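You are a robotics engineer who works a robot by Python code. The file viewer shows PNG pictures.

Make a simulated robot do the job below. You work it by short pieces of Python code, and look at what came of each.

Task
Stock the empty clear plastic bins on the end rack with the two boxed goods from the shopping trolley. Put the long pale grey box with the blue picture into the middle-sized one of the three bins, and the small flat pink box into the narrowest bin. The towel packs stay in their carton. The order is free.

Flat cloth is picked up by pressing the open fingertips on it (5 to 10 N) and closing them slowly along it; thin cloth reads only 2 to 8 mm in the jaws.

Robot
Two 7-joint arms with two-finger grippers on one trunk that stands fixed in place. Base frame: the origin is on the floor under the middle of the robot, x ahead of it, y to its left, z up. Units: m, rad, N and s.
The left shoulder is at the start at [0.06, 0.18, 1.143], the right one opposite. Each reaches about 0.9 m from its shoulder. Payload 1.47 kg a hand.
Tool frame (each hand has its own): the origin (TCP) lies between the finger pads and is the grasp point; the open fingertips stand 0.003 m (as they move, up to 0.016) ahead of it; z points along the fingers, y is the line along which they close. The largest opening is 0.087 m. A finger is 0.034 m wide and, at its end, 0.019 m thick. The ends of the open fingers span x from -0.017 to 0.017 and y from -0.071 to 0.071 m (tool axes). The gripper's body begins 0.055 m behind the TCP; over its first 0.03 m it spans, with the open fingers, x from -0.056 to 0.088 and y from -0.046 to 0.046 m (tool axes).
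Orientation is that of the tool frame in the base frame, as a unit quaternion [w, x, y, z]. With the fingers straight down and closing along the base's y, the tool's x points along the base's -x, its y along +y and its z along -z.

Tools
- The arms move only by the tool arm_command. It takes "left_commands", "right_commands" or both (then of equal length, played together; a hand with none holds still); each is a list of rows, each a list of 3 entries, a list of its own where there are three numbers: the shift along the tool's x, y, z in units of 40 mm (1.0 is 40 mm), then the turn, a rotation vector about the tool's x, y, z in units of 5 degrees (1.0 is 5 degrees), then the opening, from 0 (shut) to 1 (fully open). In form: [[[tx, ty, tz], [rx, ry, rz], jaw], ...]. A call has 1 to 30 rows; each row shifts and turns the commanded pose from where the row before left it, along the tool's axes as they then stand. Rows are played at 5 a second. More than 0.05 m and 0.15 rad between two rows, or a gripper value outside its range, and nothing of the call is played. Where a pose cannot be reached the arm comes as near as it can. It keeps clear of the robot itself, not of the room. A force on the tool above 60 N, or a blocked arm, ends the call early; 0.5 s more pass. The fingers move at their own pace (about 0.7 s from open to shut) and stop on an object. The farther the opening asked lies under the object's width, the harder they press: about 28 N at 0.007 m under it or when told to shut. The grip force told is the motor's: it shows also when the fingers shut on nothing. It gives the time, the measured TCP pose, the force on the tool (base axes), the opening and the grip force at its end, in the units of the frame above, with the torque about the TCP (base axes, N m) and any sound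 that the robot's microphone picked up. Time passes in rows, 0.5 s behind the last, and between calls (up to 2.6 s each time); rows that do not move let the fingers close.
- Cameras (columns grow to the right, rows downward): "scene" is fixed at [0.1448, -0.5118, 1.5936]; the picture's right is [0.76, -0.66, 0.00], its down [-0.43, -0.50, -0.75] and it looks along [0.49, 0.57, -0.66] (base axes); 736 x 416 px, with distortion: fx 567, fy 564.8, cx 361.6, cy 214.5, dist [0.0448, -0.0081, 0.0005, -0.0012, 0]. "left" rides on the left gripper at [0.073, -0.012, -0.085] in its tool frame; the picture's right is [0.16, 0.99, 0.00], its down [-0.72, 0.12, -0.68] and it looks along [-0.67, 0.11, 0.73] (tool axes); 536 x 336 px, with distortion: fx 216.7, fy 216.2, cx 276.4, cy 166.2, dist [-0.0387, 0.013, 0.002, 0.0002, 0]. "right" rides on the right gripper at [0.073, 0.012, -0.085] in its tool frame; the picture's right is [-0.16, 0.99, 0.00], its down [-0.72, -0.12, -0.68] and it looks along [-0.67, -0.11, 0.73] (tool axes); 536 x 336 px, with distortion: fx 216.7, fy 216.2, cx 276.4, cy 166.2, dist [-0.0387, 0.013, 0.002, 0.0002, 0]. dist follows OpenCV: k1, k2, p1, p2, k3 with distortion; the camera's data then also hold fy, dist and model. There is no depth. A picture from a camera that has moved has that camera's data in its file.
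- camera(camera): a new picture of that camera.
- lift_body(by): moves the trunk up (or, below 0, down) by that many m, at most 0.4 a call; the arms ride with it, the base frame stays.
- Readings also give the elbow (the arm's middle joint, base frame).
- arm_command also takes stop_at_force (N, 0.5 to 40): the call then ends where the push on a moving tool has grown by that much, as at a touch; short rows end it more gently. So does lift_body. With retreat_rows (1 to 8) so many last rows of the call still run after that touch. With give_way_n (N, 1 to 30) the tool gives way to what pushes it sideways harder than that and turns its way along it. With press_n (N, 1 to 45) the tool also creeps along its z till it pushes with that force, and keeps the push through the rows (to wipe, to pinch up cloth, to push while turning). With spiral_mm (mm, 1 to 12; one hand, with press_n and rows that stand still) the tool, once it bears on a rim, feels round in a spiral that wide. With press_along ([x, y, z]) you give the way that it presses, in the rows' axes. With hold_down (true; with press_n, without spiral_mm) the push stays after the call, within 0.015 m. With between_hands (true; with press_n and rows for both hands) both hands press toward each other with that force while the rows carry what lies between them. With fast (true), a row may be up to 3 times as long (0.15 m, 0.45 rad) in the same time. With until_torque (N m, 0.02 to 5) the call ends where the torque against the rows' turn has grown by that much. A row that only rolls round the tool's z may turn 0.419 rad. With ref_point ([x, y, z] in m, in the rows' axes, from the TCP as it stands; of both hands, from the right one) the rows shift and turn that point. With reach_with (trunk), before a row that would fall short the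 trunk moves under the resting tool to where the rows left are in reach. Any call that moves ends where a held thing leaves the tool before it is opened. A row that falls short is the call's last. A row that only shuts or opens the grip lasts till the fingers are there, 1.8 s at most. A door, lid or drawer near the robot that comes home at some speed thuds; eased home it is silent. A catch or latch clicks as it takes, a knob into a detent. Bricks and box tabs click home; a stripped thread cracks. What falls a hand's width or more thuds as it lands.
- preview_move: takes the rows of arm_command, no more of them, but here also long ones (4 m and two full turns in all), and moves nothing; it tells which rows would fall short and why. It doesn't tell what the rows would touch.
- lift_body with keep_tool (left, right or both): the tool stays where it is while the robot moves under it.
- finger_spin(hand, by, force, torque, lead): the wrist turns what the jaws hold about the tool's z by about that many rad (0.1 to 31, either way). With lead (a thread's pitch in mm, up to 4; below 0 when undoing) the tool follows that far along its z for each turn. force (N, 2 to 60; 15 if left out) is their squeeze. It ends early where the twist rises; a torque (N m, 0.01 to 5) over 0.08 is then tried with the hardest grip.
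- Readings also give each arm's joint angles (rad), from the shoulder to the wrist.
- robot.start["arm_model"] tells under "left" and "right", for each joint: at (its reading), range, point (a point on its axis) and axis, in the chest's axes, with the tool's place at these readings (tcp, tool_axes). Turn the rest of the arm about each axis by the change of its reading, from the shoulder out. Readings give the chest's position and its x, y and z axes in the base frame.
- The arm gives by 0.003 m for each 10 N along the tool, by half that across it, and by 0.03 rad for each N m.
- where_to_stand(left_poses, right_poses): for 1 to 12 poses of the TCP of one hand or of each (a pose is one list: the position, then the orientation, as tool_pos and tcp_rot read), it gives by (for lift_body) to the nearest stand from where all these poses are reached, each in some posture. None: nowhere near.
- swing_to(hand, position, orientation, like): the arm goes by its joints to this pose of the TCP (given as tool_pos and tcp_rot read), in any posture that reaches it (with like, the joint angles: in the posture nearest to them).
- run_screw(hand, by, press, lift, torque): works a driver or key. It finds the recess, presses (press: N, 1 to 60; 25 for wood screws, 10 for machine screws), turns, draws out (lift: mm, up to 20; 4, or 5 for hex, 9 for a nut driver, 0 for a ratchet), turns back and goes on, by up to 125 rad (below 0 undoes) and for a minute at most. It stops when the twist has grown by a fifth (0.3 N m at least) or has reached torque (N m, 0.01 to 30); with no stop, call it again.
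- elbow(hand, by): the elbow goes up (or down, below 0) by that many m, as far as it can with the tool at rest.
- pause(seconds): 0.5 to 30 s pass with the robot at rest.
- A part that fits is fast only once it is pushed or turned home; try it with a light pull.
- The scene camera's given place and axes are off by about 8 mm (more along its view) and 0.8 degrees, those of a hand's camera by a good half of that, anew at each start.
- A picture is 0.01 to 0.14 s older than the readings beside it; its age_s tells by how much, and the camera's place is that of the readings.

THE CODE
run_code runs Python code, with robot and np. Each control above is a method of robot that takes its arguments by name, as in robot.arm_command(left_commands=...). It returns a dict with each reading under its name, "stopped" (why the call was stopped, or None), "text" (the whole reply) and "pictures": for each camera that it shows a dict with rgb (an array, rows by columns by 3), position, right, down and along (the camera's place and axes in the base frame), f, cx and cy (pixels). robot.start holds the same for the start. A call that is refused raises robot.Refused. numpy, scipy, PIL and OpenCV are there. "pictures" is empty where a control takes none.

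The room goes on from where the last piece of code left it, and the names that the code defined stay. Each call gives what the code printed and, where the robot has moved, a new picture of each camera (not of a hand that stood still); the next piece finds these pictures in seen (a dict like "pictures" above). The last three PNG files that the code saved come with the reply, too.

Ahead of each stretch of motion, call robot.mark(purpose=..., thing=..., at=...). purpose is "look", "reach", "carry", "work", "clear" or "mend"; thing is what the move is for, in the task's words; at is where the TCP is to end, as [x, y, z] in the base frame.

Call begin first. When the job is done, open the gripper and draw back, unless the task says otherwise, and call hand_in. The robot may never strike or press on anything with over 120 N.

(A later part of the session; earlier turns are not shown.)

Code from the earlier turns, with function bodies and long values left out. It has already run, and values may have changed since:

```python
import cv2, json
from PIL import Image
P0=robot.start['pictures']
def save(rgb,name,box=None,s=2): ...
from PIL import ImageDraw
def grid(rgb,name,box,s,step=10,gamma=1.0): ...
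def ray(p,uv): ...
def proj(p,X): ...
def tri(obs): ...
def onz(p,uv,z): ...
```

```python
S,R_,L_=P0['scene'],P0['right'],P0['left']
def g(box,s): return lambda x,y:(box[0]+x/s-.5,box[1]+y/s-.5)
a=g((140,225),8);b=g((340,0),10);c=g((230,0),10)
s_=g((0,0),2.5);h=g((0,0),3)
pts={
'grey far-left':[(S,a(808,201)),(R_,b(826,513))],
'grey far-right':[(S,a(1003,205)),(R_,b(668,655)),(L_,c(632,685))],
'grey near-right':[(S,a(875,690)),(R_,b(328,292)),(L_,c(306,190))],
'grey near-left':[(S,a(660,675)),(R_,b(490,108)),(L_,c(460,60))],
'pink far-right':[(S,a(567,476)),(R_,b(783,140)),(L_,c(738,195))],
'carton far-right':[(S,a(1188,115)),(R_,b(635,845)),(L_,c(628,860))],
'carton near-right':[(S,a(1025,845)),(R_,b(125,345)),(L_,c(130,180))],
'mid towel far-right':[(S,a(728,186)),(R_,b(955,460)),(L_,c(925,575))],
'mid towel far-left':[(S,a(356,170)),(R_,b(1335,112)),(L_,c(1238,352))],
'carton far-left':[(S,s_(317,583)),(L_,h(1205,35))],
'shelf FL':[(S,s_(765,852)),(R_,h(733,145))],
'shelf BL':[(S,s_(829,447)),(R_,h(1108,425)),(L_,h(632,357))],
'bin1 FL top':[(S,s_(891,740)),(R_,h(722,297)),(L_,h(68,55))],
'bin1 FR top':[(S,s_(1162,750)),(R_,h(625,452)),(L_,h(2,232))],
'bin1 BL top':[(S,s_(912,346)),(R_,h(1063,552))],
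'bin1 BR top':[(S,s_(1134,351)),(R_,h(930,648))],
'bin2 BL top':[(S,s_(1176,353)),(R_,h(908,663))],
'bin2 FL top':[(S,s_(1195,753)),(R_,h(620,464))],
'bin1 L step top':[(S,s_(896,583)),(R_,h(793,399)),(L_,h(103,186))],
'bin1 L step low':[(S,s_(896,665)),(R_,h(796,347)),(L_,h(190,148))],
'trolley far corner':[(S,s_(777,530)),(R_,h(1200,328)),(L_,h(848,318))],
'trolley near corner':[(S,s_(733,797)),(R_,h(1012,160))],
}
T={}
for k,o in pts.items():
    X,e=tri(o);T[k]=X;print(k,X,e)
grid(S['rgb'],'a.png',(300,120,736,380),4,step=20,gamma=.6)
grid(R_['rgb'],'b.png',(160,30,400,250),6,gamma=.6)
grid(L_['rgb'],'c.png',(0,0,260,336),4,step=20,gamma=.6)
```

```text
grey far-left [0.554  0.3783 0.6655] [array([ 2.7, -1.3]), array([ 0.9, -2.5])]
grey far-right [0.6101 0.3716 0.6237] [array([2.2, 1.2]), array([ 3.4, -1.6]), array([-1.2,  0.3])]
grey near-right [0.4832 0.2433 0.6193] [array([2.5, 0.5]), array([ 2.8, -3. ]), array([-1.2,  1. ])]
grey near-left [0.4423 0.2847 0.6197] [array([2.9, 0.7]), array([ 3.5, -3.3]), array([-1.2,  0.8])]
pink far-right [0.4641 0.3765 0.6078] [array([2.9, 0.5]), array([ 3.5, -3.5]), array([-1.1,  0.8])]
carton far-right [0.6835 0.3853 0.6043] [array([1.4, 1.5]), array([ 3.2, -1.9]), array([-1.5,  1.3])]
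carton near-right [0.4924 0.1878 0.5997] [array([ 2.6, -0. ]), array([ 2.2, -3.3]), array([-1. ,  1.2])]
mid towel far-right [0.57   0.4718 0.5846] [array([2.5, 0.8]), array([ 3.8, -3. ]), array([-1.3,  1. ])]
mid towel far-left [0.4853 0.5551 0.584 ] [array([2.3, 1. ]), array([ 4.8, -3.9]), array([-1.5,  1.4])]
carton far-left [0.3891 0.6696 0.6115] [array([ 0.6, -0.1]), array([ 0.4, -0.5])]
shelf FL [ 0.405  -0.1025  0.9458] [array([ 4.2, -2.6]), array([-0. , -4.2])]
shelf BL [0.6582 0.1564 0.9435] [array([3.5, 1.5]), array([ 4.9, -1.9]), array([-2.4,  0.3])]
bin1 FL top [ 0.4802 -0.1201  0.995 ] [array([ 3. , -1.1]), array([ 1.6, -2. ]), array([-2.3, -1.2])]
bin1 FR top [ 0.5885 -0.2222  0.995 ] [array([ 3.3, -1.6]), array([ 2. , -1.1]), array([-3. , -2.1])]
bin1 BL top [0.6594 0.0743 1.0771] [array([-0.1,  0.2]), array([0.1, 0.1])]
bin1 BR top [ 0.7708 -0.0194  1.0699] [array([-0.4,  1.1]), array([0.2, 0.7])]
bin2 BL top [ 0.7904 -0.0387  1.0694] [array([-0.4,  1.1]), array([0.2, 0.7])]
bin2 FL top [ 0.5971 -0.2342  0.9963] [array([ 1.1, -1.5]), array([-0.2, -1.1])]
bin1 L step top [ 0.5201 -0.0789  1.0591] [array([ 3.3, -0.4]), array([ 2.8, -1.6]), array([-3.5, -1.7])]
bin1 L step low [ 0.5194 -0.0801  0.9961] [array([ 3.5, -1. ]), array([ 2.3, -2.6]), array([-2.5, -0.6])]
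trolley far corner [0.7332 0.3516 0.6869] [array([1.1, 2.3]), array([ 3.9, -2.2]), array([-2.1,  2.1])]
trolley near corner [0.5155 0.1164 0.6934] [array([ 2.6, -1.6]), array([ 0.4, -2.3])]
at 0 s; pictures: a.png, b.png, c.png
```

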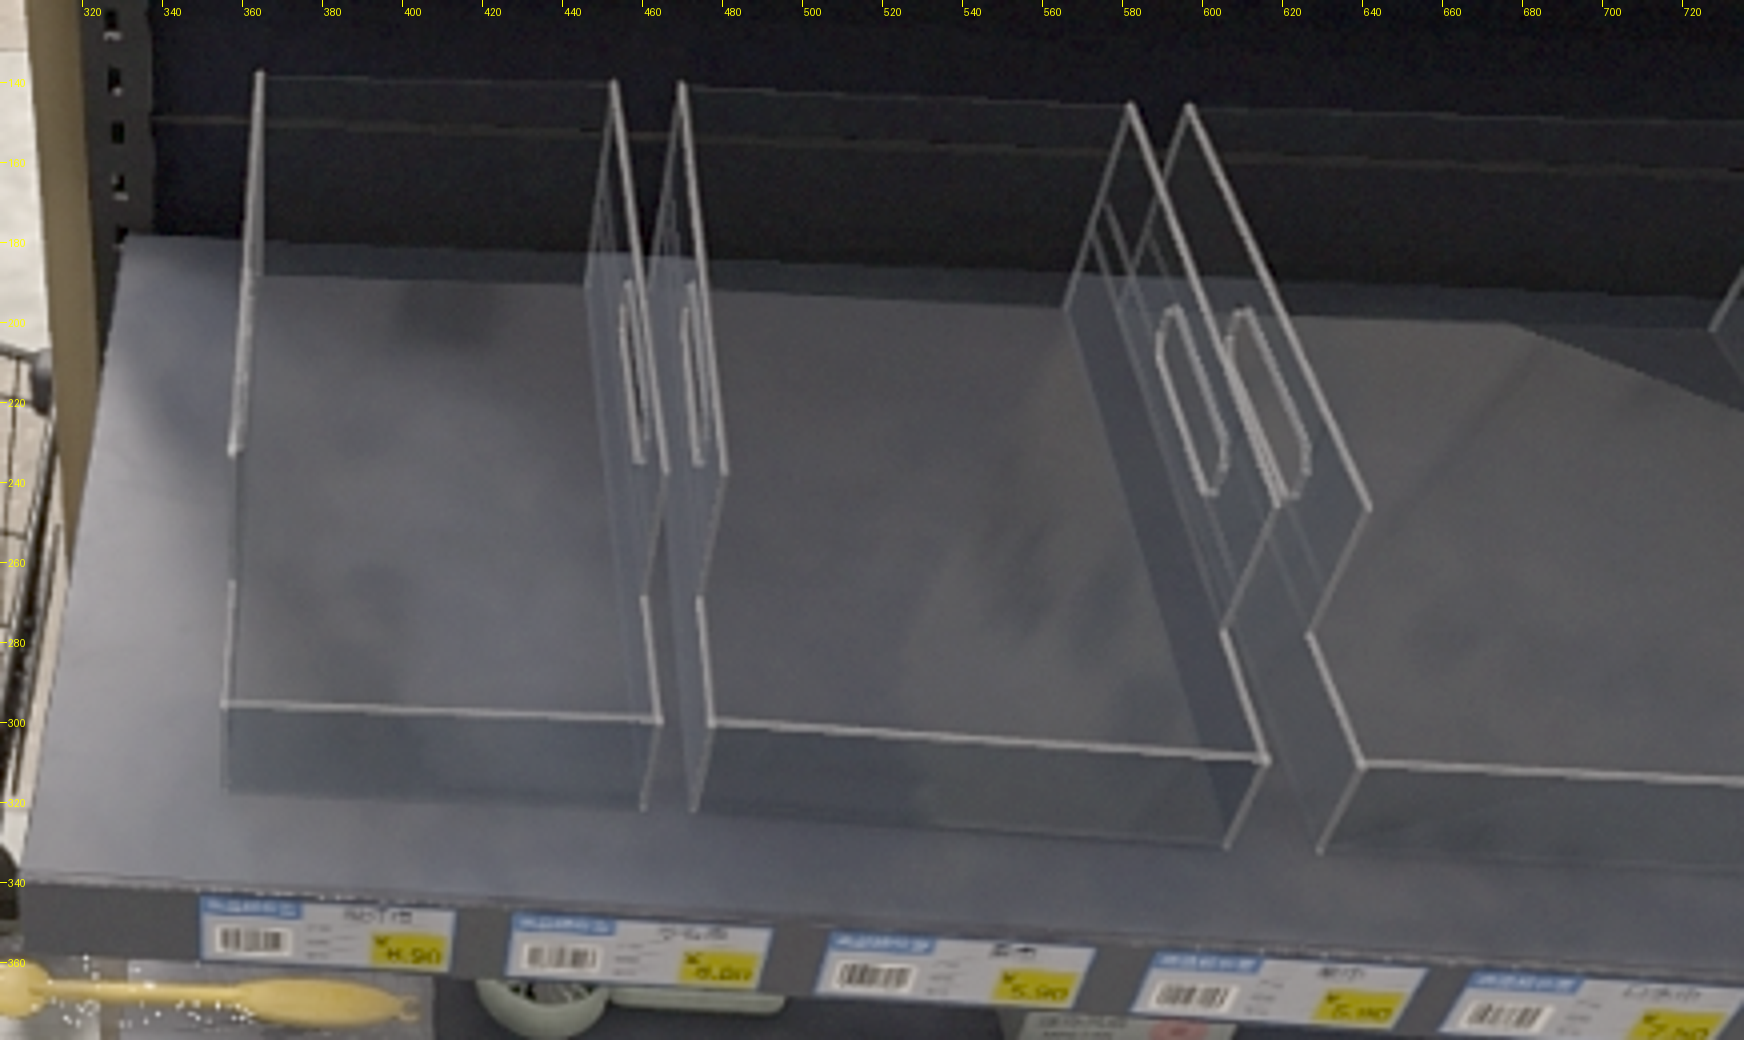

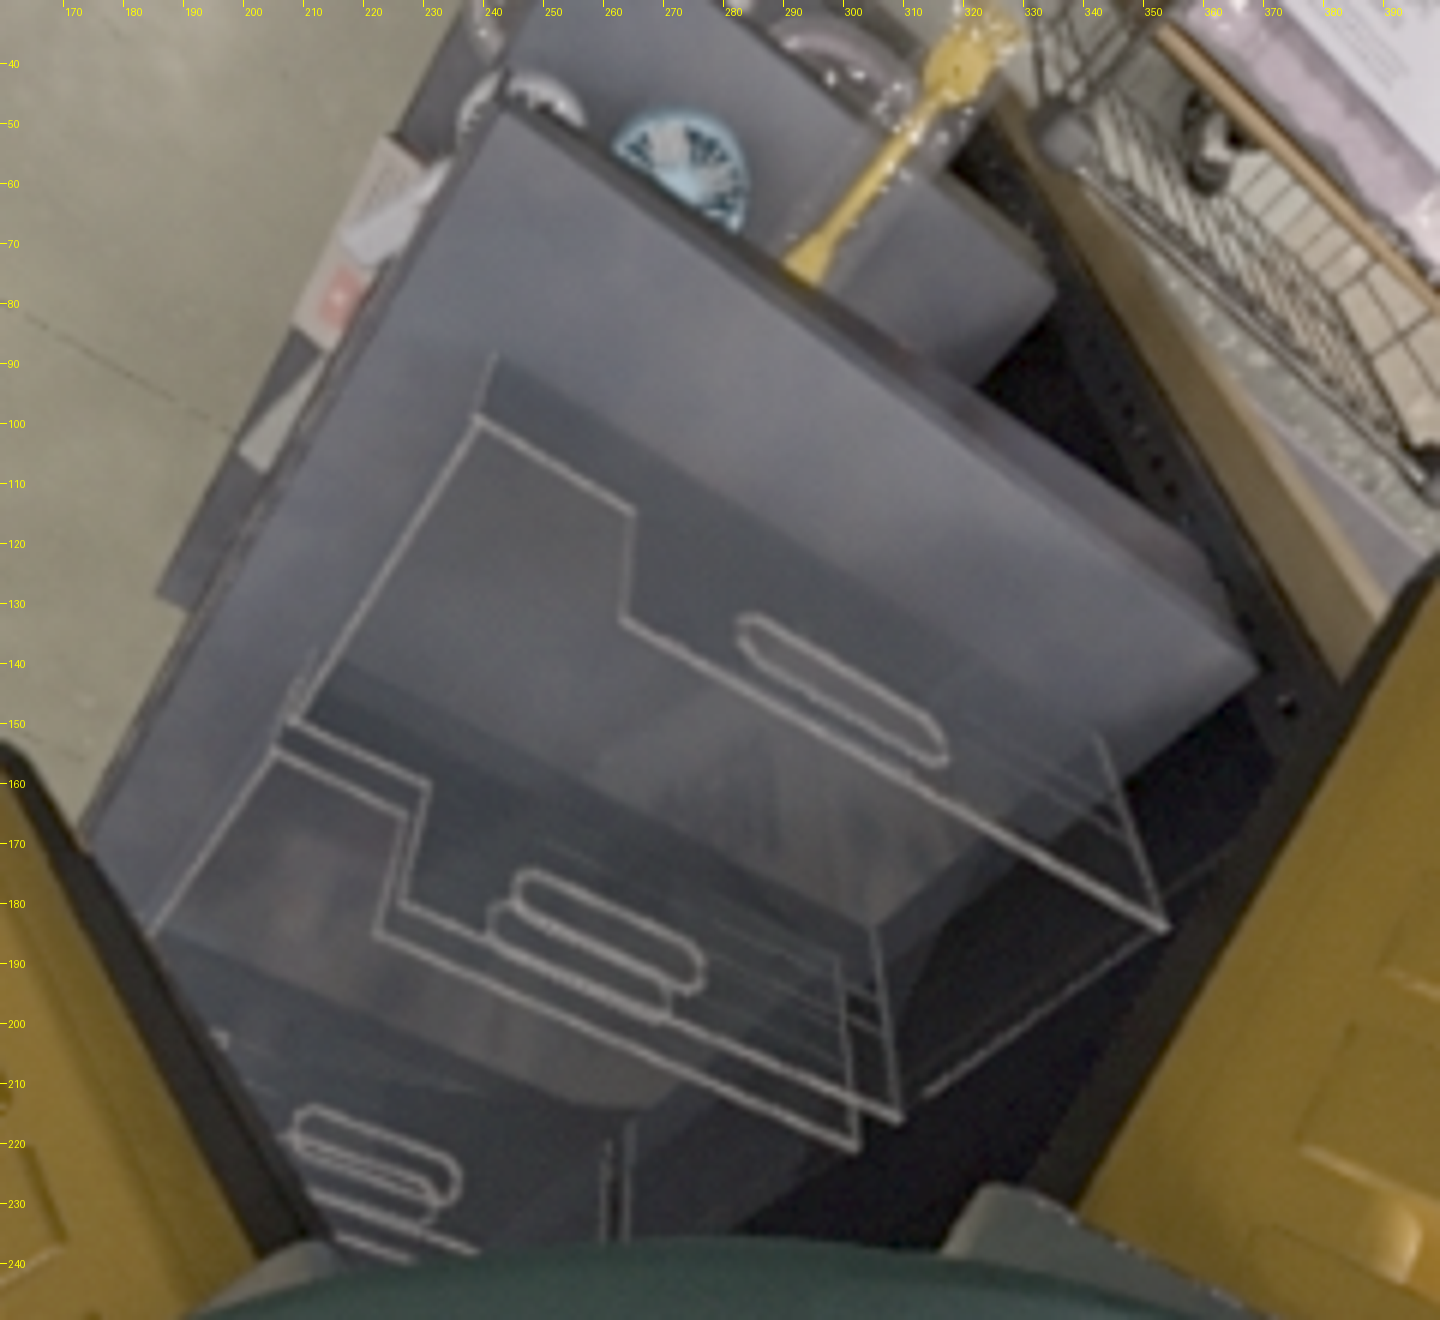

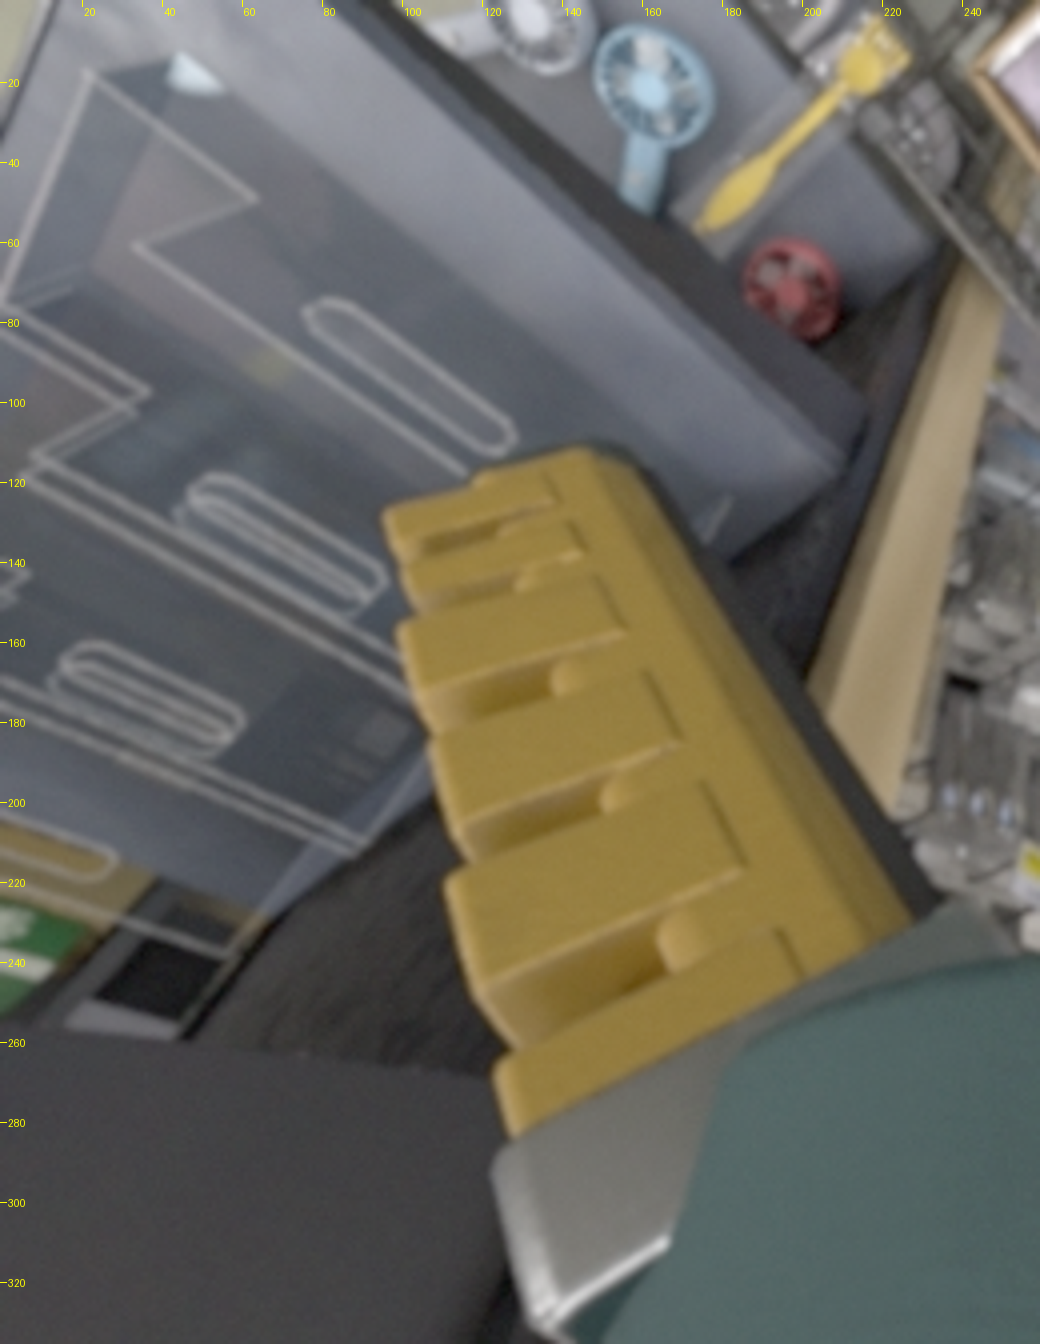

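```python
from scipy.spatial.transform import Rotation as Rot
from scipy.optimize import least_squares
a2=g((300,120),4);b2=g((160,30),6);c2=g((0,0),4)
S['name']='scene';R_['name']='right';L_['name']='left'
pts.update({
'shelf FL':[(S,a2(22,874)),(R_,b2(508,108))],
'shelf BL':[(S,a2(126,236)),(R_,b2(1259,670)),(L_,c2(843,472))],
'bin1 FL top':[(S,a2(224,704)),(R_,b2(480,419)),(L_,c2(89,73))],
'bin1 FL bot':[(S,a2(226,792)),(R_,b2(495,354))],
'bin1 FR top':[(S,a2(659,720)),(R_,b2(291,718)),(L_,c2(3,305))],
'bin1 BL top':[(S,a2(260,72)),(R_,b2(1167,930))],
'bin1 BR top':[(S,a2(614,82)),(R_,b2(901,1118))],
'bin1 BR bot':[(S,a2(586,288)),(R_,b2(874,928))],
'bin2 BL top':[(S,a2(682,84)),(R_,b2(857,1148))],
'bin2 FL top':[(S,a2(711,722)),(R_,b2(275,752))],
'bin1 L step top':[(S,a2(233,455)),(R_,b2(624,621)),(L_,c2(135,246))],
'bin1 L step low':[(S,a2(232,582)),(R_,b2(633,514)),(L_,c2(257,198))],
'bin1 R step top':[(S,a2(666,471)),(R_,b2(401,904)),(L_,c2(33,457))],
'bin1 R step low':[(S,a2(644,597)),(R_,b2(428,785)),(L_,c2(149,391))],
'bin2 L step top':[(S,a2(725,472)),(R_,b2(378,933)),(L_,c2(22,476))],
'bin2 L step low':[(S,a2(700,598)),(R_,b2(407,817)),(L_,c2(135,410))],
'bin2 BR top':[(S,a2(1131,104)),(L_,c2(366,846))],
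'bin3 BL top':[(S,a2(1189,105)),(L_,c2(357,856))],
'bin2 R step low':[(S,a2(1224,631)),(L_,c2(28,574))],
})
def corr(p,x):
    q=dict(p);M=np.stack([p['right'],p['down'],p['along']],1)
    u,_,vt=np.linalg.svd(M);M=u@vt
    q['position']=np.array(p['position'])+M@x[:3]
    M=M@Rot.from_rotvec(x[3:]).as_matrix()
    q['right'],q['down'],q['along']=M.T
    return q
names=['scene','right','left']
def BA(pts,levels=[],verts=[],verbose=True):
    keys=list(pts); X0=np.array([tri(pts[k])[0] for k in keys])
    sig=np.concatenate([[.005,.005,.009]+[.008]*3,[.003]*3+[.005]*3,[.003]*3+[.005]*3])
    def res(v):
        cs={n:v[6*i:6*i+6] for i,n in enumerate(names)};X=v[18:].reshape(-1,3);r=[v[:18]/sig];cache={}
        for k,x in zip(keys,X):
            for p,uv in pts[k]:
                if id(p) not in cache: cache[id(p)]=corr(p,cs[p['name']])
                r.append((proj(cache[id(p)],x)[0]-uv)/.5)
        for lv in levels:
            z=np.array([X[keys.index(k),2] for k in lv]);r.append((z-z.mean())/.001)
        for k1,k2 in verts:
            r.append((X[keys.index(k1),:2]-X[keys.index(k2),:2])/.001)
        return np.concatenate(r)
    o=least_squares(res,np.concatenate([np.zeros(18),X0.ravel()]),loss='soft_l1',f_scale=2)
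    cs={n:o.x[6*i:6*i+6] for i,n in enumerate(names)};X=dict(zip(keys,o.x[18:].reshape(-1,3)))
    if verbose:
        print(cs)
        for k in keys: print(k,X[k],[np.round(proj(corr(p,cs[p['name']]),X[k])[0]-uv,1).tolist() for p,uv in pts[k]])
    return cs,X
levels=[['shelf FL','shelf BL','bin1 FL bot','bin1 BR bot'],['bin1 FL top','bin1 FR top','bin2 FL top','bin1 L step low','bin1 R step low','bin2 L step low','bin2 R step low'],
['bin1 BL top','bin1 BR top','bin2 BL top','bin1 L step top','bin1 R step top','bin2 L step top','bin2 BR top','bin3 BL top'],['carton far-right','carton near-right','carton far-left'],['grey far-left','grey far-right','grey near-right','grey near-left']]
verts=[('bin1 FL top','bin1 FL bot'),('bin1 BR top','bin1 BR bot'),('bin1 L step top','bin1 L step low'),('bin1 R step top','bin1 R step low')]
CS,T=BA(pts,levels,verts)
```

```text
{'scene': array([ 0.0106, -0.0025, -0.    , -0.0093,  0.0025,  0.0013]), 'right': array([ 0.0024, -0.0031, -0.0041, -0.0014,  0.0024, -0.0022]), 'left': array([-0.0019,  0.0001,  0.0019, -0.0086, -0.0002,  0.0069])}
grey far-left [0.5799 0.4226 0.5964] [[0.2, 0.1], [0.2, -0.1]]
grey far-right [0.6234 0.3816 0.5965] [[0.0, 0.2], [0.1, 0.8], [0.3, -0.6]]
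grey near-right [0.4912 0.2479 0.5962] [[-0.2, -0.1], [-0.2, -0.0], [-0.1, 0.1]]
grey near-left [0.4494 0.2908 0.5964] [[0.0, 0.1], [0.3, 0.2], [-0.1, -0.2]]
pink far-right [0.4723 0.386  0.5818] [[0.1, -0.2], [-0.2, 0.1], [0.3, -0.3]]
carton far-right [0.7002 0.3962 0.5749] [[-0.3, 0.3], [-0.1, 0.2], [0.0, 0.4]]
carton near-right [0.5006 0.1913 0.5748] [[0.1, -0.2], [-0.3, -0.6], [0.1, 0.2]]
mid towel far-right [0.5825 0.4857 0.5544] [[0.2, -0.2], [-0.1, -0.1], [0.1, -0.2]]
mid towel far-left [0.4954 0.5721 0.5533] [[-0.4, 0.1], [-0.1, 0.2], [-0.1, 0.2]]
carton far-left [0.4017 0.6905 0.5748] [[0.1, -0.1], [-0.0, -0.1]]
shelf FL [ 0.4105 -0.103   0.9329] [[-0.1, -0.3], [-0.4, 0.0]]
shelf BL [0.6667 0.1571 0.9328] [[-0.0, -0.1], [0.6, -0.3], [-0.9, 0.4]]
bin1 FL top [ 0.4862 -0.125   0.9847] [[0.1, 0.0], [-0.1, -0.1], [0.1, -0.0]]
bin1 FR top [ 0.5957 -0.2285  0.9837] [[0.1, -0.1], [0.4, 0.6], [-0.2, -0.5]]
bin1 BL top [0.6914 0.0897 1.0489] [[0.1, -0.1], [0.0, -0.2]]
bin1 BR top [ 0.8    -0.0141  1.0484] [[-0.0, -0.1], [-0.0, 0.2]]
bin2 BL top [ 0.8198 -0.0346  1.0488] [[-0.1, 0.0], [-0.0, 0.1]]
bin2 FL top [ 0.6082 -0.241   0.9842] [[0.0, -0.1], [-0.1, -0.1]]
bin1 L step top [ 0.5267 -0.0831  1.0494] [[0.1, -0.0], [0.0, 0.1], [0.2, -0.3]]
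bin1 L step low [ 0.5266 -0.0828  0.9846] [[0.3, -0.0], [0.1, -0.4], [-0.0, 0.1]]
trolley far corner [0.7514 0.3605 0.6623] [[-0.3, 0.6], [0.5, -0.0], [-0.5, 1.5]]
trolley near corner [0.5301 0.1287 0.6513] [[0.1, -0.1], [0.0, -0.2]]
bin1 FL bot [ 0.4864 -0.125   0.9344] [[-0.0, 0.5], [0.5, 0.1]]
bin1 BR bot [ 0.8002 -0.014   0.9341] [[0.2, 0.1], [0.2, -0.5]]
bin1 R step top [ 0.6352 -0.187   1.049 ] [[0.1, -0.3], [-0.1, 0.0], [0.1, -0.7]]
bin1 R step low [ 0.6349 -0.1868  0.9842] [[-0.0, 0.1], [-0.0, 0.1], [-0.0, 0.1]]
bin2 L step top [ 0.6494 -0.2008  1.0488] [[-0.2, 0.1], [-0.3, 0.1], [0.1, 0.1]]
bin2 L step low [ 0.649  -0.2008  0.9846] [[-0.3, 0.3], [-0.4, -0.2], [0.1, 0.8]]
bin2 BR top [ 0.9483 -0.1678  1.0492] [[0.1, -0.1], [0.1, -0.4]]
bin3 BL top [ 0.9669 -0.183   1.0483] [[-0.1, -0.2], [-0.2, 0.0]]
bin2 R step low [ 0.7784 -0.3334  0.9843] [[-0.1, 0.2], [-0.1, 0.4]]
at 0 s; pictures: none, as the robot has not moved
```

```python
Sc,Rc,Lc=[corr(p,CS[p['name']]) for p in (S,R_,L_)]
O=T['shelf FL'].copy();O[2]=0
fr=onz(Sc,a2(1744,975),.933);print('front edge dir',np.degrees(np.arctan2(*(fr-O)[[1,0]])))
th=np.radians(45.4);U=np.array([np.cos(th),np.sin(th),0]);V=np.array([np.sin(th),-np.cos(th),0]);Z=np.array([0,0,1.])
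def rk(X): X=np.array(X)-O;return np.array([X@U,X@V,X[2]])
def wk(u,v,z): return O+u*U+v*V+z*Z
for k in T: print(k,rk(T[k]))
for n,uv,z in [('bin2 FR',a2(1268,762),.984),('bin3 FL',a2(1362,766),.984),('bin3 BR bot',a2(1712,330),.934),('bin2 BR bot',a2(1066,310),.934),
 ('pink FL',a(232,461),.582),('pink FR',a(567,476),.582),('pink NR',a(513,636),.582),('pink NL',a(184,582),.582),('pink bottom NR',a(510,670),.556),('pink bottom NL',a(165,650),.556),('grey bottom NR',a(885,770),.556)]:
    X=onz(Sc,uv,z);print(n,X,rk(X))
def onplane(p,uv,n,d):
    o,r=ray(p,uv);return o+r*((d-(o-O)@n)/(r@n))
print('upper shelf')
for u in (-0.02,0,.03,.06,.1):
    print(u,[rk(onplane(Sc,s_(*q),U,u)) for q in [(672,40),(688,158),(1840,188),(1840,62)]])
for v in (0,):
    print(v,[rk(onplane(Lc,c2(*q),V,v)) for q in [(0,1030),(250,1046),(490,1075)]])
print('lower lip',rk(onplane(Sc,a2(22,950),U,0)))
print('tags low',[rk(onplane(Sc,a2(*q),U,0)) for q in [(202,897),(456,910),(200,958),(452,972),(512,913),(772,928)]])
print('tags up',[rk(onplane(Sc,s_(*q),U,0)) for q in [(700,51),(958,59),(710,149),(957,157),(990,60),(1253,67)]])
grid(S['rgb'],'a.png',(0,0,368,208),5,step=20,gamma=.6)
grid(S['rgb'],'b.png',(0,190,368,416),5,step=20,gamma=.6)
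grid(S['rgb'],'c.png',(145,270,265,335),14,step=10,gamma=.6)
```

```text
front edge dir -44.86368423134831
grey far-left [ 0.4932 -0.2485  0.5964]
grey far-right [ 0.4946 -0.1887  0.5965]
grey near-right [ 0.3066 -0.1889  0.5962]
grey near-left [ 0.3077 -0.2488  0.5964]
pink far-right [ 0.3915 -0.2994  0.5818]
carton far-right [ 0.5589 -0.1443  0.5749]
carton near-right [ 0.2728 -0.1425  0.5748]
mid towel far-right [ 0.54   -0.2909  0.5544]
mid towel far-left [ 0.5403 -0.4136  0.5533]
carton far-left [ 0.5589 -0.5634  0.5748]
shelf FL [0.     0.     0.9329]
shelf BL [ 0.3651 -0.0002  0.9328]
bin1 FL top [0.0375 0.0693 0.9847]
bin1 FR top [0.0407 0.2199 0.9837]
bin1 BL top [0.3344 0.0647 1.0489]
bin1 BR top [0.3368 0.2149 1.0484]
bin2 BL top [0.3361 0.2434 1.0488]
bin2 FL top [0.0406 0.2376 0.9842]
bin1 L step top [0.0958 0.0688 1.0494]
bin1 L step low [0.0959 0.0685 0.9846]
trolley far corner [ 0.5694 -0.0827  0.6623]
trolley near corner [ 0.2489 -0.0776  0.6513]
bin1 FL bot [0.0376 0.0695 0.9344]
bin1 BR bot [0.3371 0.2149 0.9341]
bin1 R step top [0.098  0.2189 1.049 ]
bin1 R step low [0.0979 0.2186 0.9842]
bin2 L step top [0.0982 0.2388 1.0488]
bin2 L step low [0.0979 0.2385 0.9846]
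bin2 BR top [0.3315 0.4284 1.0492]
bin3 BL top [0.3337 0.4523 1.0483]
bin2 R step low [0.0943 0.4237 0.9843]
bin2 FR [ 0.7368 -0.3749  0.984 ] [0.0355 0.4233 0.984 ]
bin3 FL [ 0.759  -0.3963  0.984 ] [0.0359 0.454  0.984 ]
bin3 BR bot [ 1.1525 -0.3602  0.934 ] [0.3378 0.7089 0.934 ]
bin2 BR bot [ 0.9516 -0.1664  0.934 ] [0.3348 0.4298 0.934 ]
pink FL [0.4013 0.4553 0.582 ] [ 0.3911 -0.3985  0.582 ]
pink FR [0.4718 0.3855 0.582 ] [ 0.3908 -0.2994  0.582 ]
pink NR [0.4299 0.3423 0.582 ] [ 0.3307 -0.2989  0.582 ]
pink NL [0.3697 0.4219 0.582 ] [ 0.3451 -0.3976  0.582 ]
pink bottom NR [0.4301 0.3538 0.556 ] [ 0.339  -0.3068  0.556 ]
pink bottom NL [0.3595 0.426  0.556 ] [ 0.3408 -0.4078  0.556 ]
grey bottom NR [0.4914 0.2519 0.556 ] [ 0.3095 -0.1916  0.556 ]
upper shelf
-0.02 [array([-0.02  ,  0.0038,  1.405 ]), array([-0.02  ,  0.0047,  1.3631]), array([-0.02  ,  0.3936,  1.3625]), array([-0.02  ,  0.3751,  1.4055])]
0 [array([-0.    , -0.0008,  1.3966]), array([0.    , 0.0001, 1.3528]), array([-0.    ,  0.4062,  1.3523]), array([0.    , 0.3868, 1.3971])]
0.03 [array([ 0.03  , -0.0076,  1.3841]), array([ 0.03  , -0.0067,  1.3375]), array([0.03  , 0.4249, 1.337 ]), array([0.03  , 0.4044, 1.3846])]
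0.06 [array([ 0.06  , -0.0145,  1.3715]), array([ 0.06  , -0.0135,  1.3222]), array([0.06  , 0.4437, 1.3216]), array([0.06  , 0.422 , 1.3721])]
0.1 [array([ 0.1   , -0.0237,  1.3548]), array([ 0.1   , -0.0226,  1.3018]), array([0.1   , 0.4688, 1.3012]), array([0.1   , 0.4454, 1.3554])]
0 [array([ 0.2419, -0.    ,  1.3261]), array([ 0.2821, -0.    ,  1.3165]), array([ 0.3378, -0.    ,  1.3061])]
lower lip [ 0.     -0.0028  0.8859]
tags low [array([-0.    ,  0.0635,  0.9239]), array([0.    , 0.1531, 0.924 ]), array([0.    , 0.0624, 0.8865]), array([-0.    ,  0.1539,  0.886 ]), array([0.    , 0.1727, 0.9239]), array([-0.    ,  0.263 ,  0.9234])]
tags up [array([0.    , 0.0086, 1.3931]), array([-0.    ,  0.0978,  1.3928]), array([0.    , 0.0086, 1.3567]), array([-0.    ,  0.0984,  1.3565]), array([0.    , 0.1088, 1.3927]), array([0.    , 0.1982, 1.3924])]
at 0 s; pictures: a.png, b.png, c.png
```

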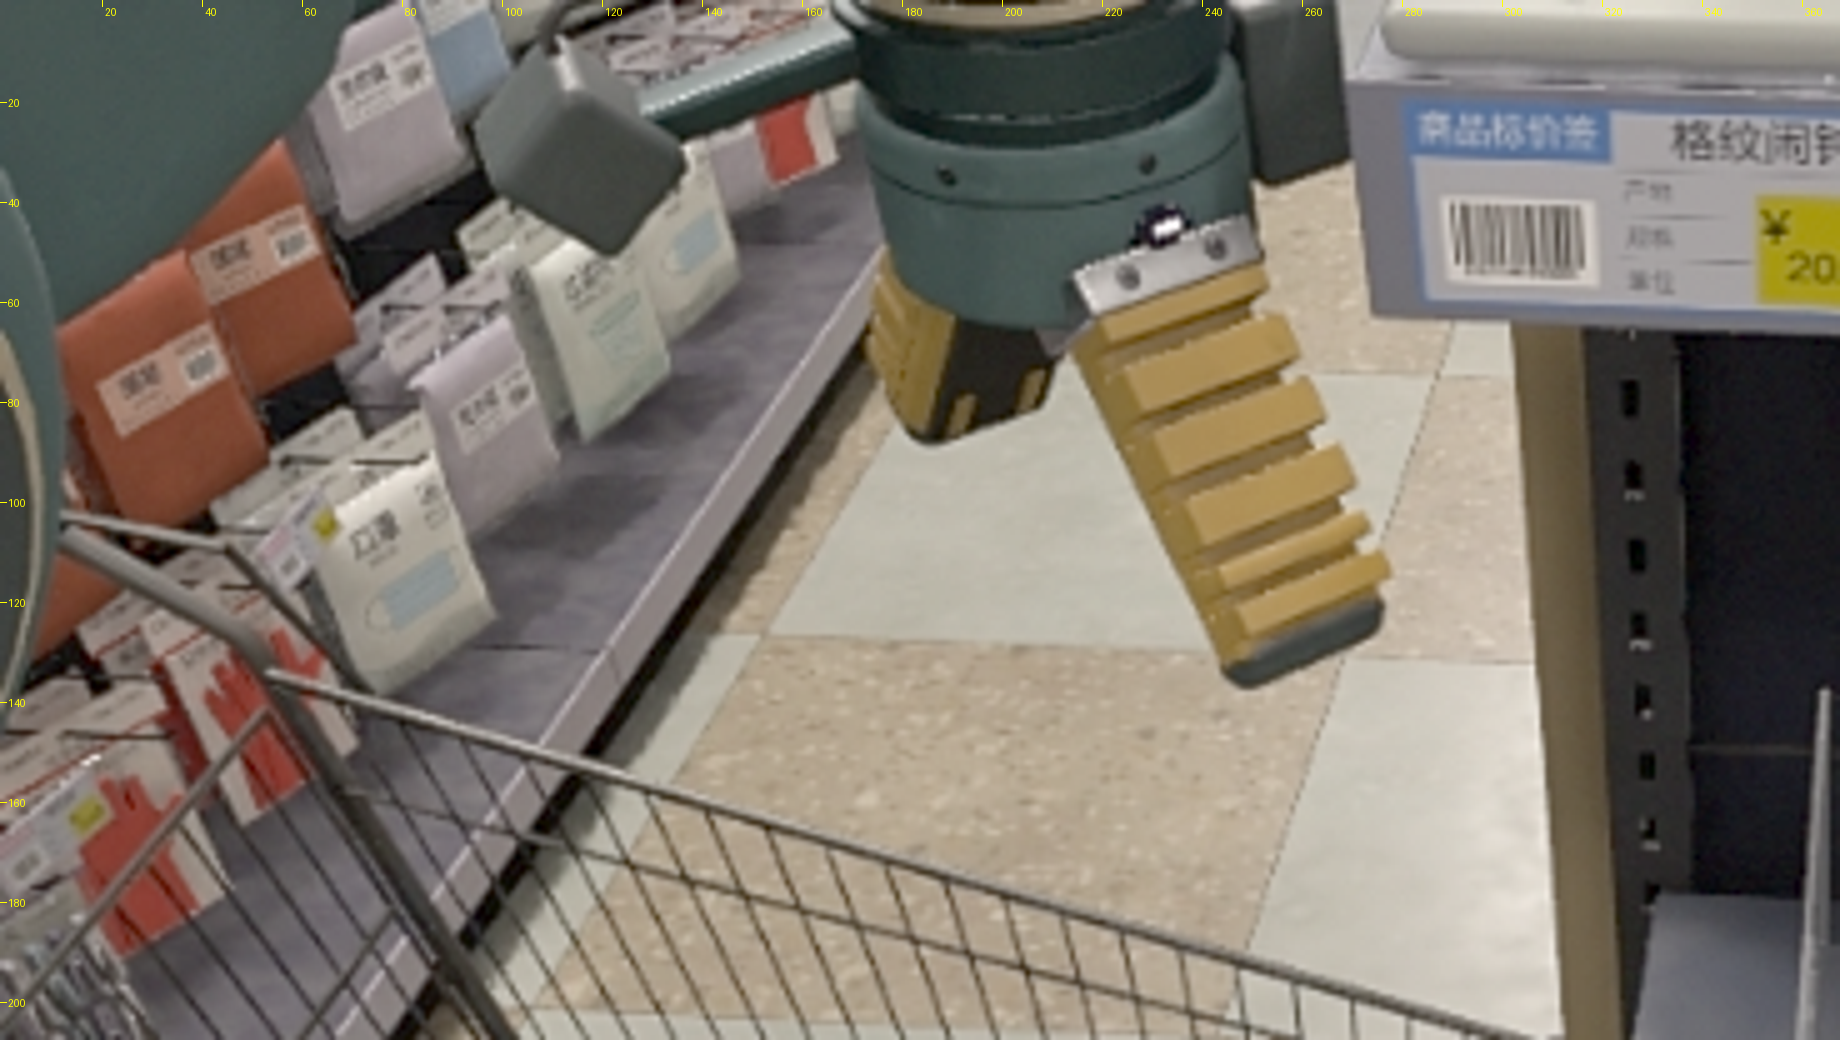

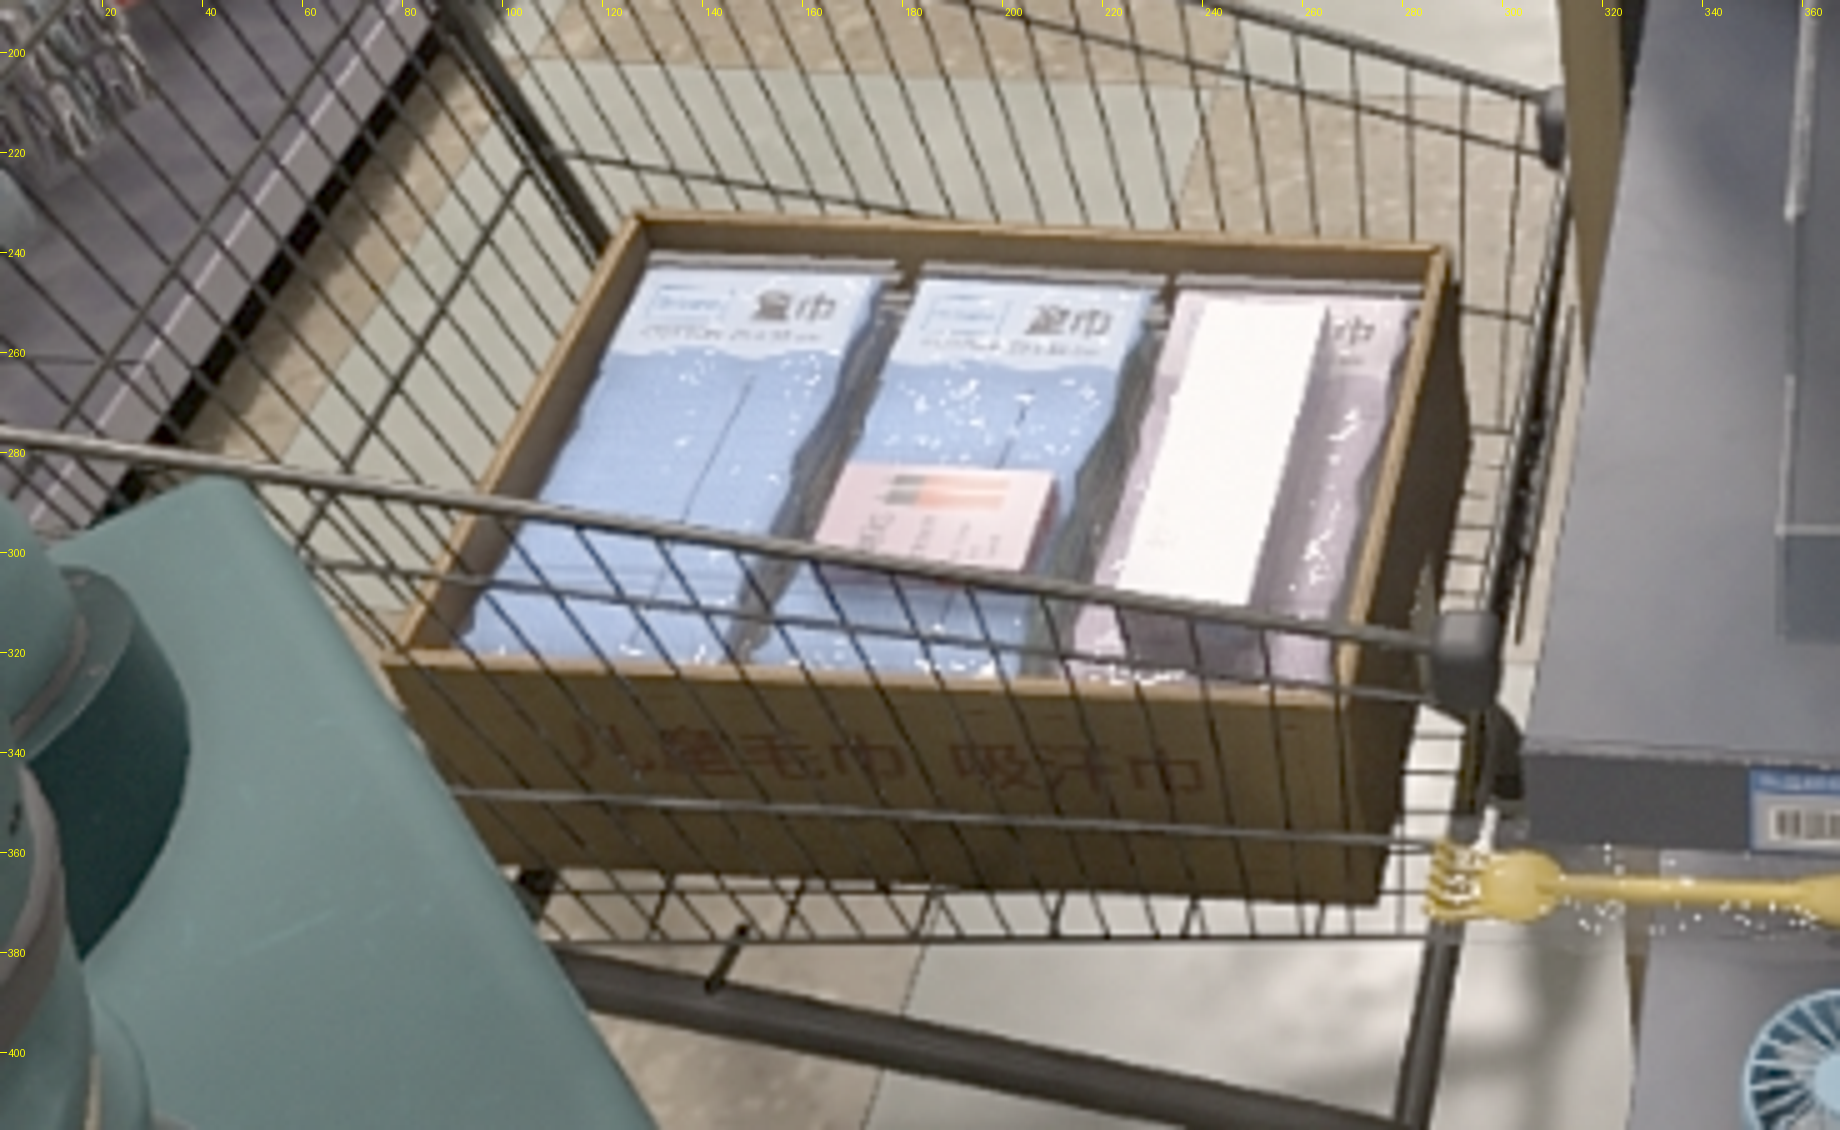

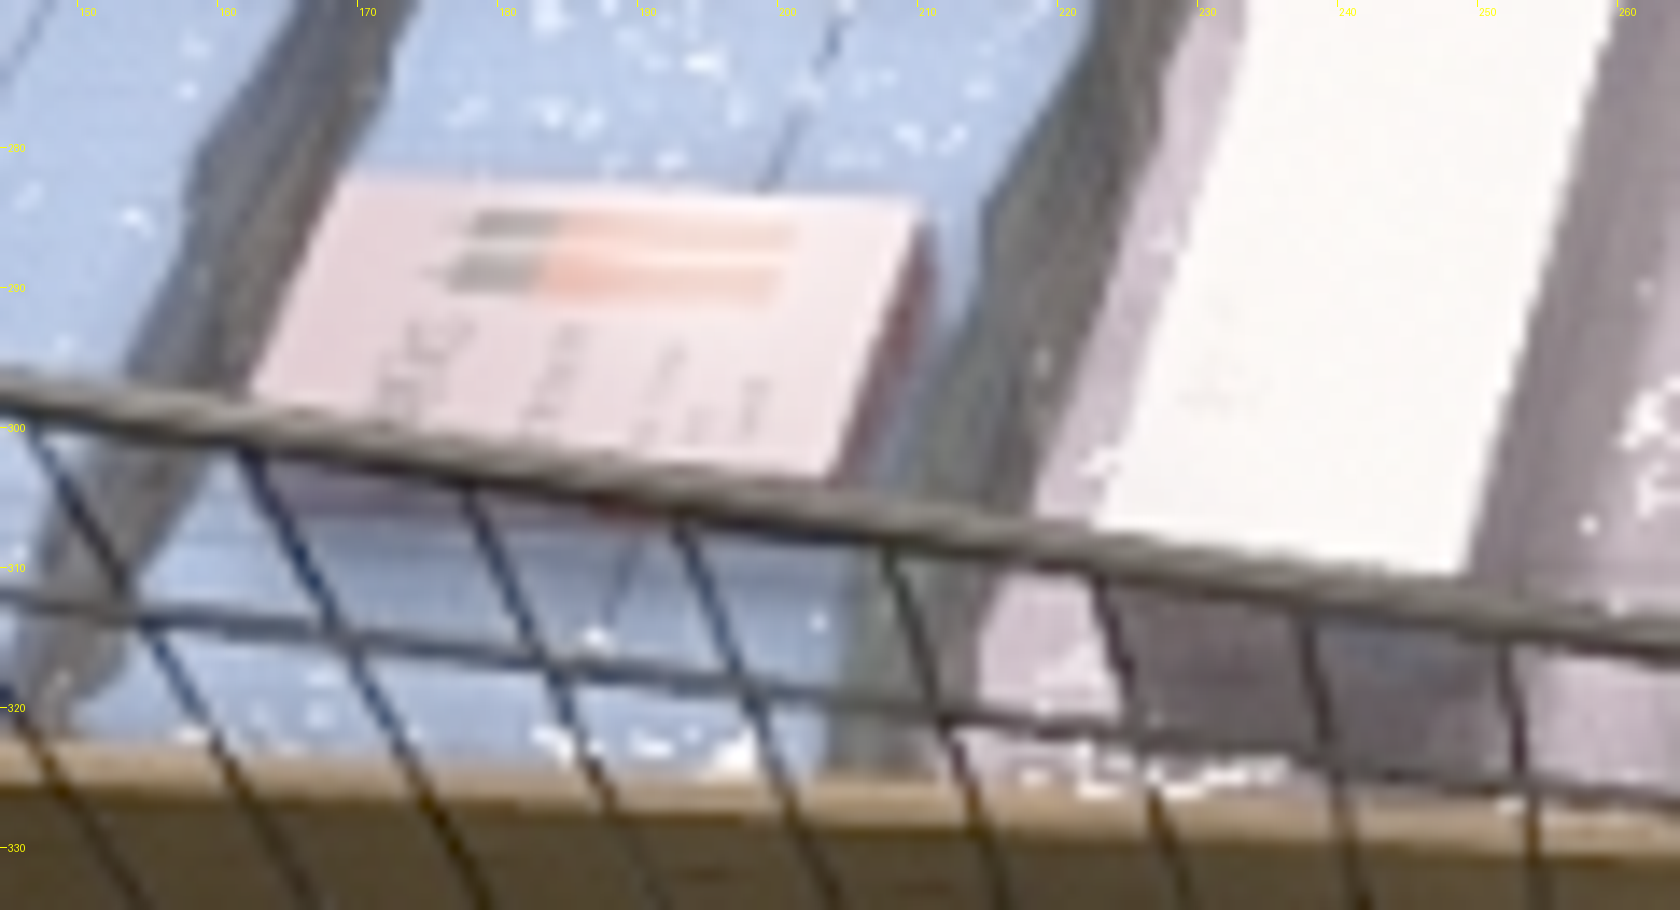

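```python
b3=g((0,190),5)
def plane(p,uv1,uv2):
    o,d1=ray(p,uv1);_,d2=ray(p,uv2);n=np.cross(d1,d2);return o,n/np.linalg.norm(n)
def hit(p,uv,pl):
    o,d=ray(p,uv);return o+d*((pl[0]-o)@pl[1])/(d@pl[1])
pl=plane(Sc,b3(0,436),b3(1430,640))
grid(R_['rgb'],'b.png',(320,0,420,70),14,gamma=.5)
for q in [(20,430),(180,250),(380,20)]: print('near rail',rk(hit(Rc,b(*q),pl)))
pl=plane(Sc,s_(140,340),s_(770,524))
for q in [(800,995),(1400,770)]: print('far rail',rk(hit(Lc,c(*q),pl)))
print('far rail',rk(hit(Lc,h(1555,62),pl)))

def q2R(q): return Rot.from_quat([q[1],q[2],q[3],q[0]])
def R2q(R): q=R.as_quat();return [float(q[3]),float(q[0]),float(q[1]),float(q[2])]
def ori(yaw_deg,pitch_deg=0):
    # tool x points (level) toward yaw; pitch leans the fingers away from tool x side
    y=np.radians(yaw_deg);x=np.array([np.cos(y),np.sin(y),0]);z=-Z
    return Rot.from_matrix(np.stack([x,np.cross(z,x),z],1))*Rot.from_rotvec([0,-np.radians(pitch_deg),0])
Rg=ori(225.4,22);print(Rg.as_matrix())
from scipy.interpolate import CubicSpline,BSpline
from scipy.spatial.transform import Slerp
def bez(P,n=400):
    P=np.array(P,float);k=min(3,len(P)-1)
    t=np.r_[np.zeros(k),np.linspace(0,1,len(P)-k+1),np.ones(k)]
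    return BSpline(t,P,k)(np.linspace(0,1,n))
def path(ctrl,R0,R1,j0,j1,n,rspan=(0,1),jspan=(0,1),ramp=.25):
    C=bez(ctrl);s=np.r_[0,np.cumsum(np.linalg.norm(np.diff(C,axis=0),axis=1))];s/=s[-1]
    tt=(np.arange(n)+.5)/n;vel=np.sin(np.pi/2*np.clip(np.minimum(tt,1-tt)/ramp,0,1));f=np.cumsum(vel)/vel.sum()
    sl=Slerp([0,1],Rot.concatenate([R0,R1]));out=[]
    for x in f:
        r=np.clip((x-rspan[0])/(rspan[1]-rspan[0]),0,1);j=np.clip((x-jspan[0])/(jspan[1]-jspan[0]),0,1)
        out.append((np.array([np.interp(x,s,C[:,i]) for i in range(3)]),sl(r),j0+(j1-j0)*j))
    return out
def rows(p0,R0,poses):
    out=[]
    for p,R,j in poses:
        out.append([(R0.inv().apply(p-p0)/.04).tolist(),(np.degrees((R0.inv()*R).as_rotvec())/5).tolist(),float(j)]);p0,R0=p,R
    return out
def mx(r): return max(np.linalg.norm(x[0])*.04 for x in r),max(np.radians(np.linalg.norm(x[1])*5) for x in r)
st=robot.start
def pose(hand): return np.array(st[hand+'_tool_pos']),q2R(st[hand+'_tcp_rot'])
p0,R0=pose('right');print(rk(p0))
ps=path([p0,wk(.05,-.13,1.22),wk(.22,-.21,.98),wk(.36,-.219,.88)],R0,Rg,1,.9,18,rspan=(0,.9))
rw=rows(p0,R0,ps);print(mx(rw))
r=robot.preview_move(right_commands=rw);print(r)
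print(robot.where_to_stand(right_poses=[list(map(float,wk(.40,-.219,.58)))+R2q(Rg),list(map(float,wk(.17,.333,.96)))+R2q(Rg)])['text'])
print(robot.where_to_stand(left_poses=[list(map(float,wk(.361,-.349,.57)))+R2q(ori(135.4)),list(map(float,wk(.14,.143,.95)))+R2q(ori(45.4))])['text'])
```

```text
near rail [ 0.2283 -0.1066  0.6828]
near rail [ 0.2258 -0.1632  0.6954]
near rail [ 0.2214 -0.2247  0.7113]
far rail [ 0.5941 -0.1868  0.6825]
far rail [ 0.6174 -0.3846  0.7283]
far rail [ 0.6515 -0.7085  0.8072]
[[-0.651  -0.712   0.263 ]
 [-0.6602  0.7022  0.2667]
 [-0.3746  0.     -0.9272]]
[ 0.0296 -0.0572  1.2871]
(np.float64(0.03793103008578148), np.float64(0.06588249429546295))
{'stopped': None, 'text': 'every row is in reach', 'every row is in reach': '', 'pictures': {}}
by: None
by: 0.0
at 0 s; pictures: scene, b.png
```

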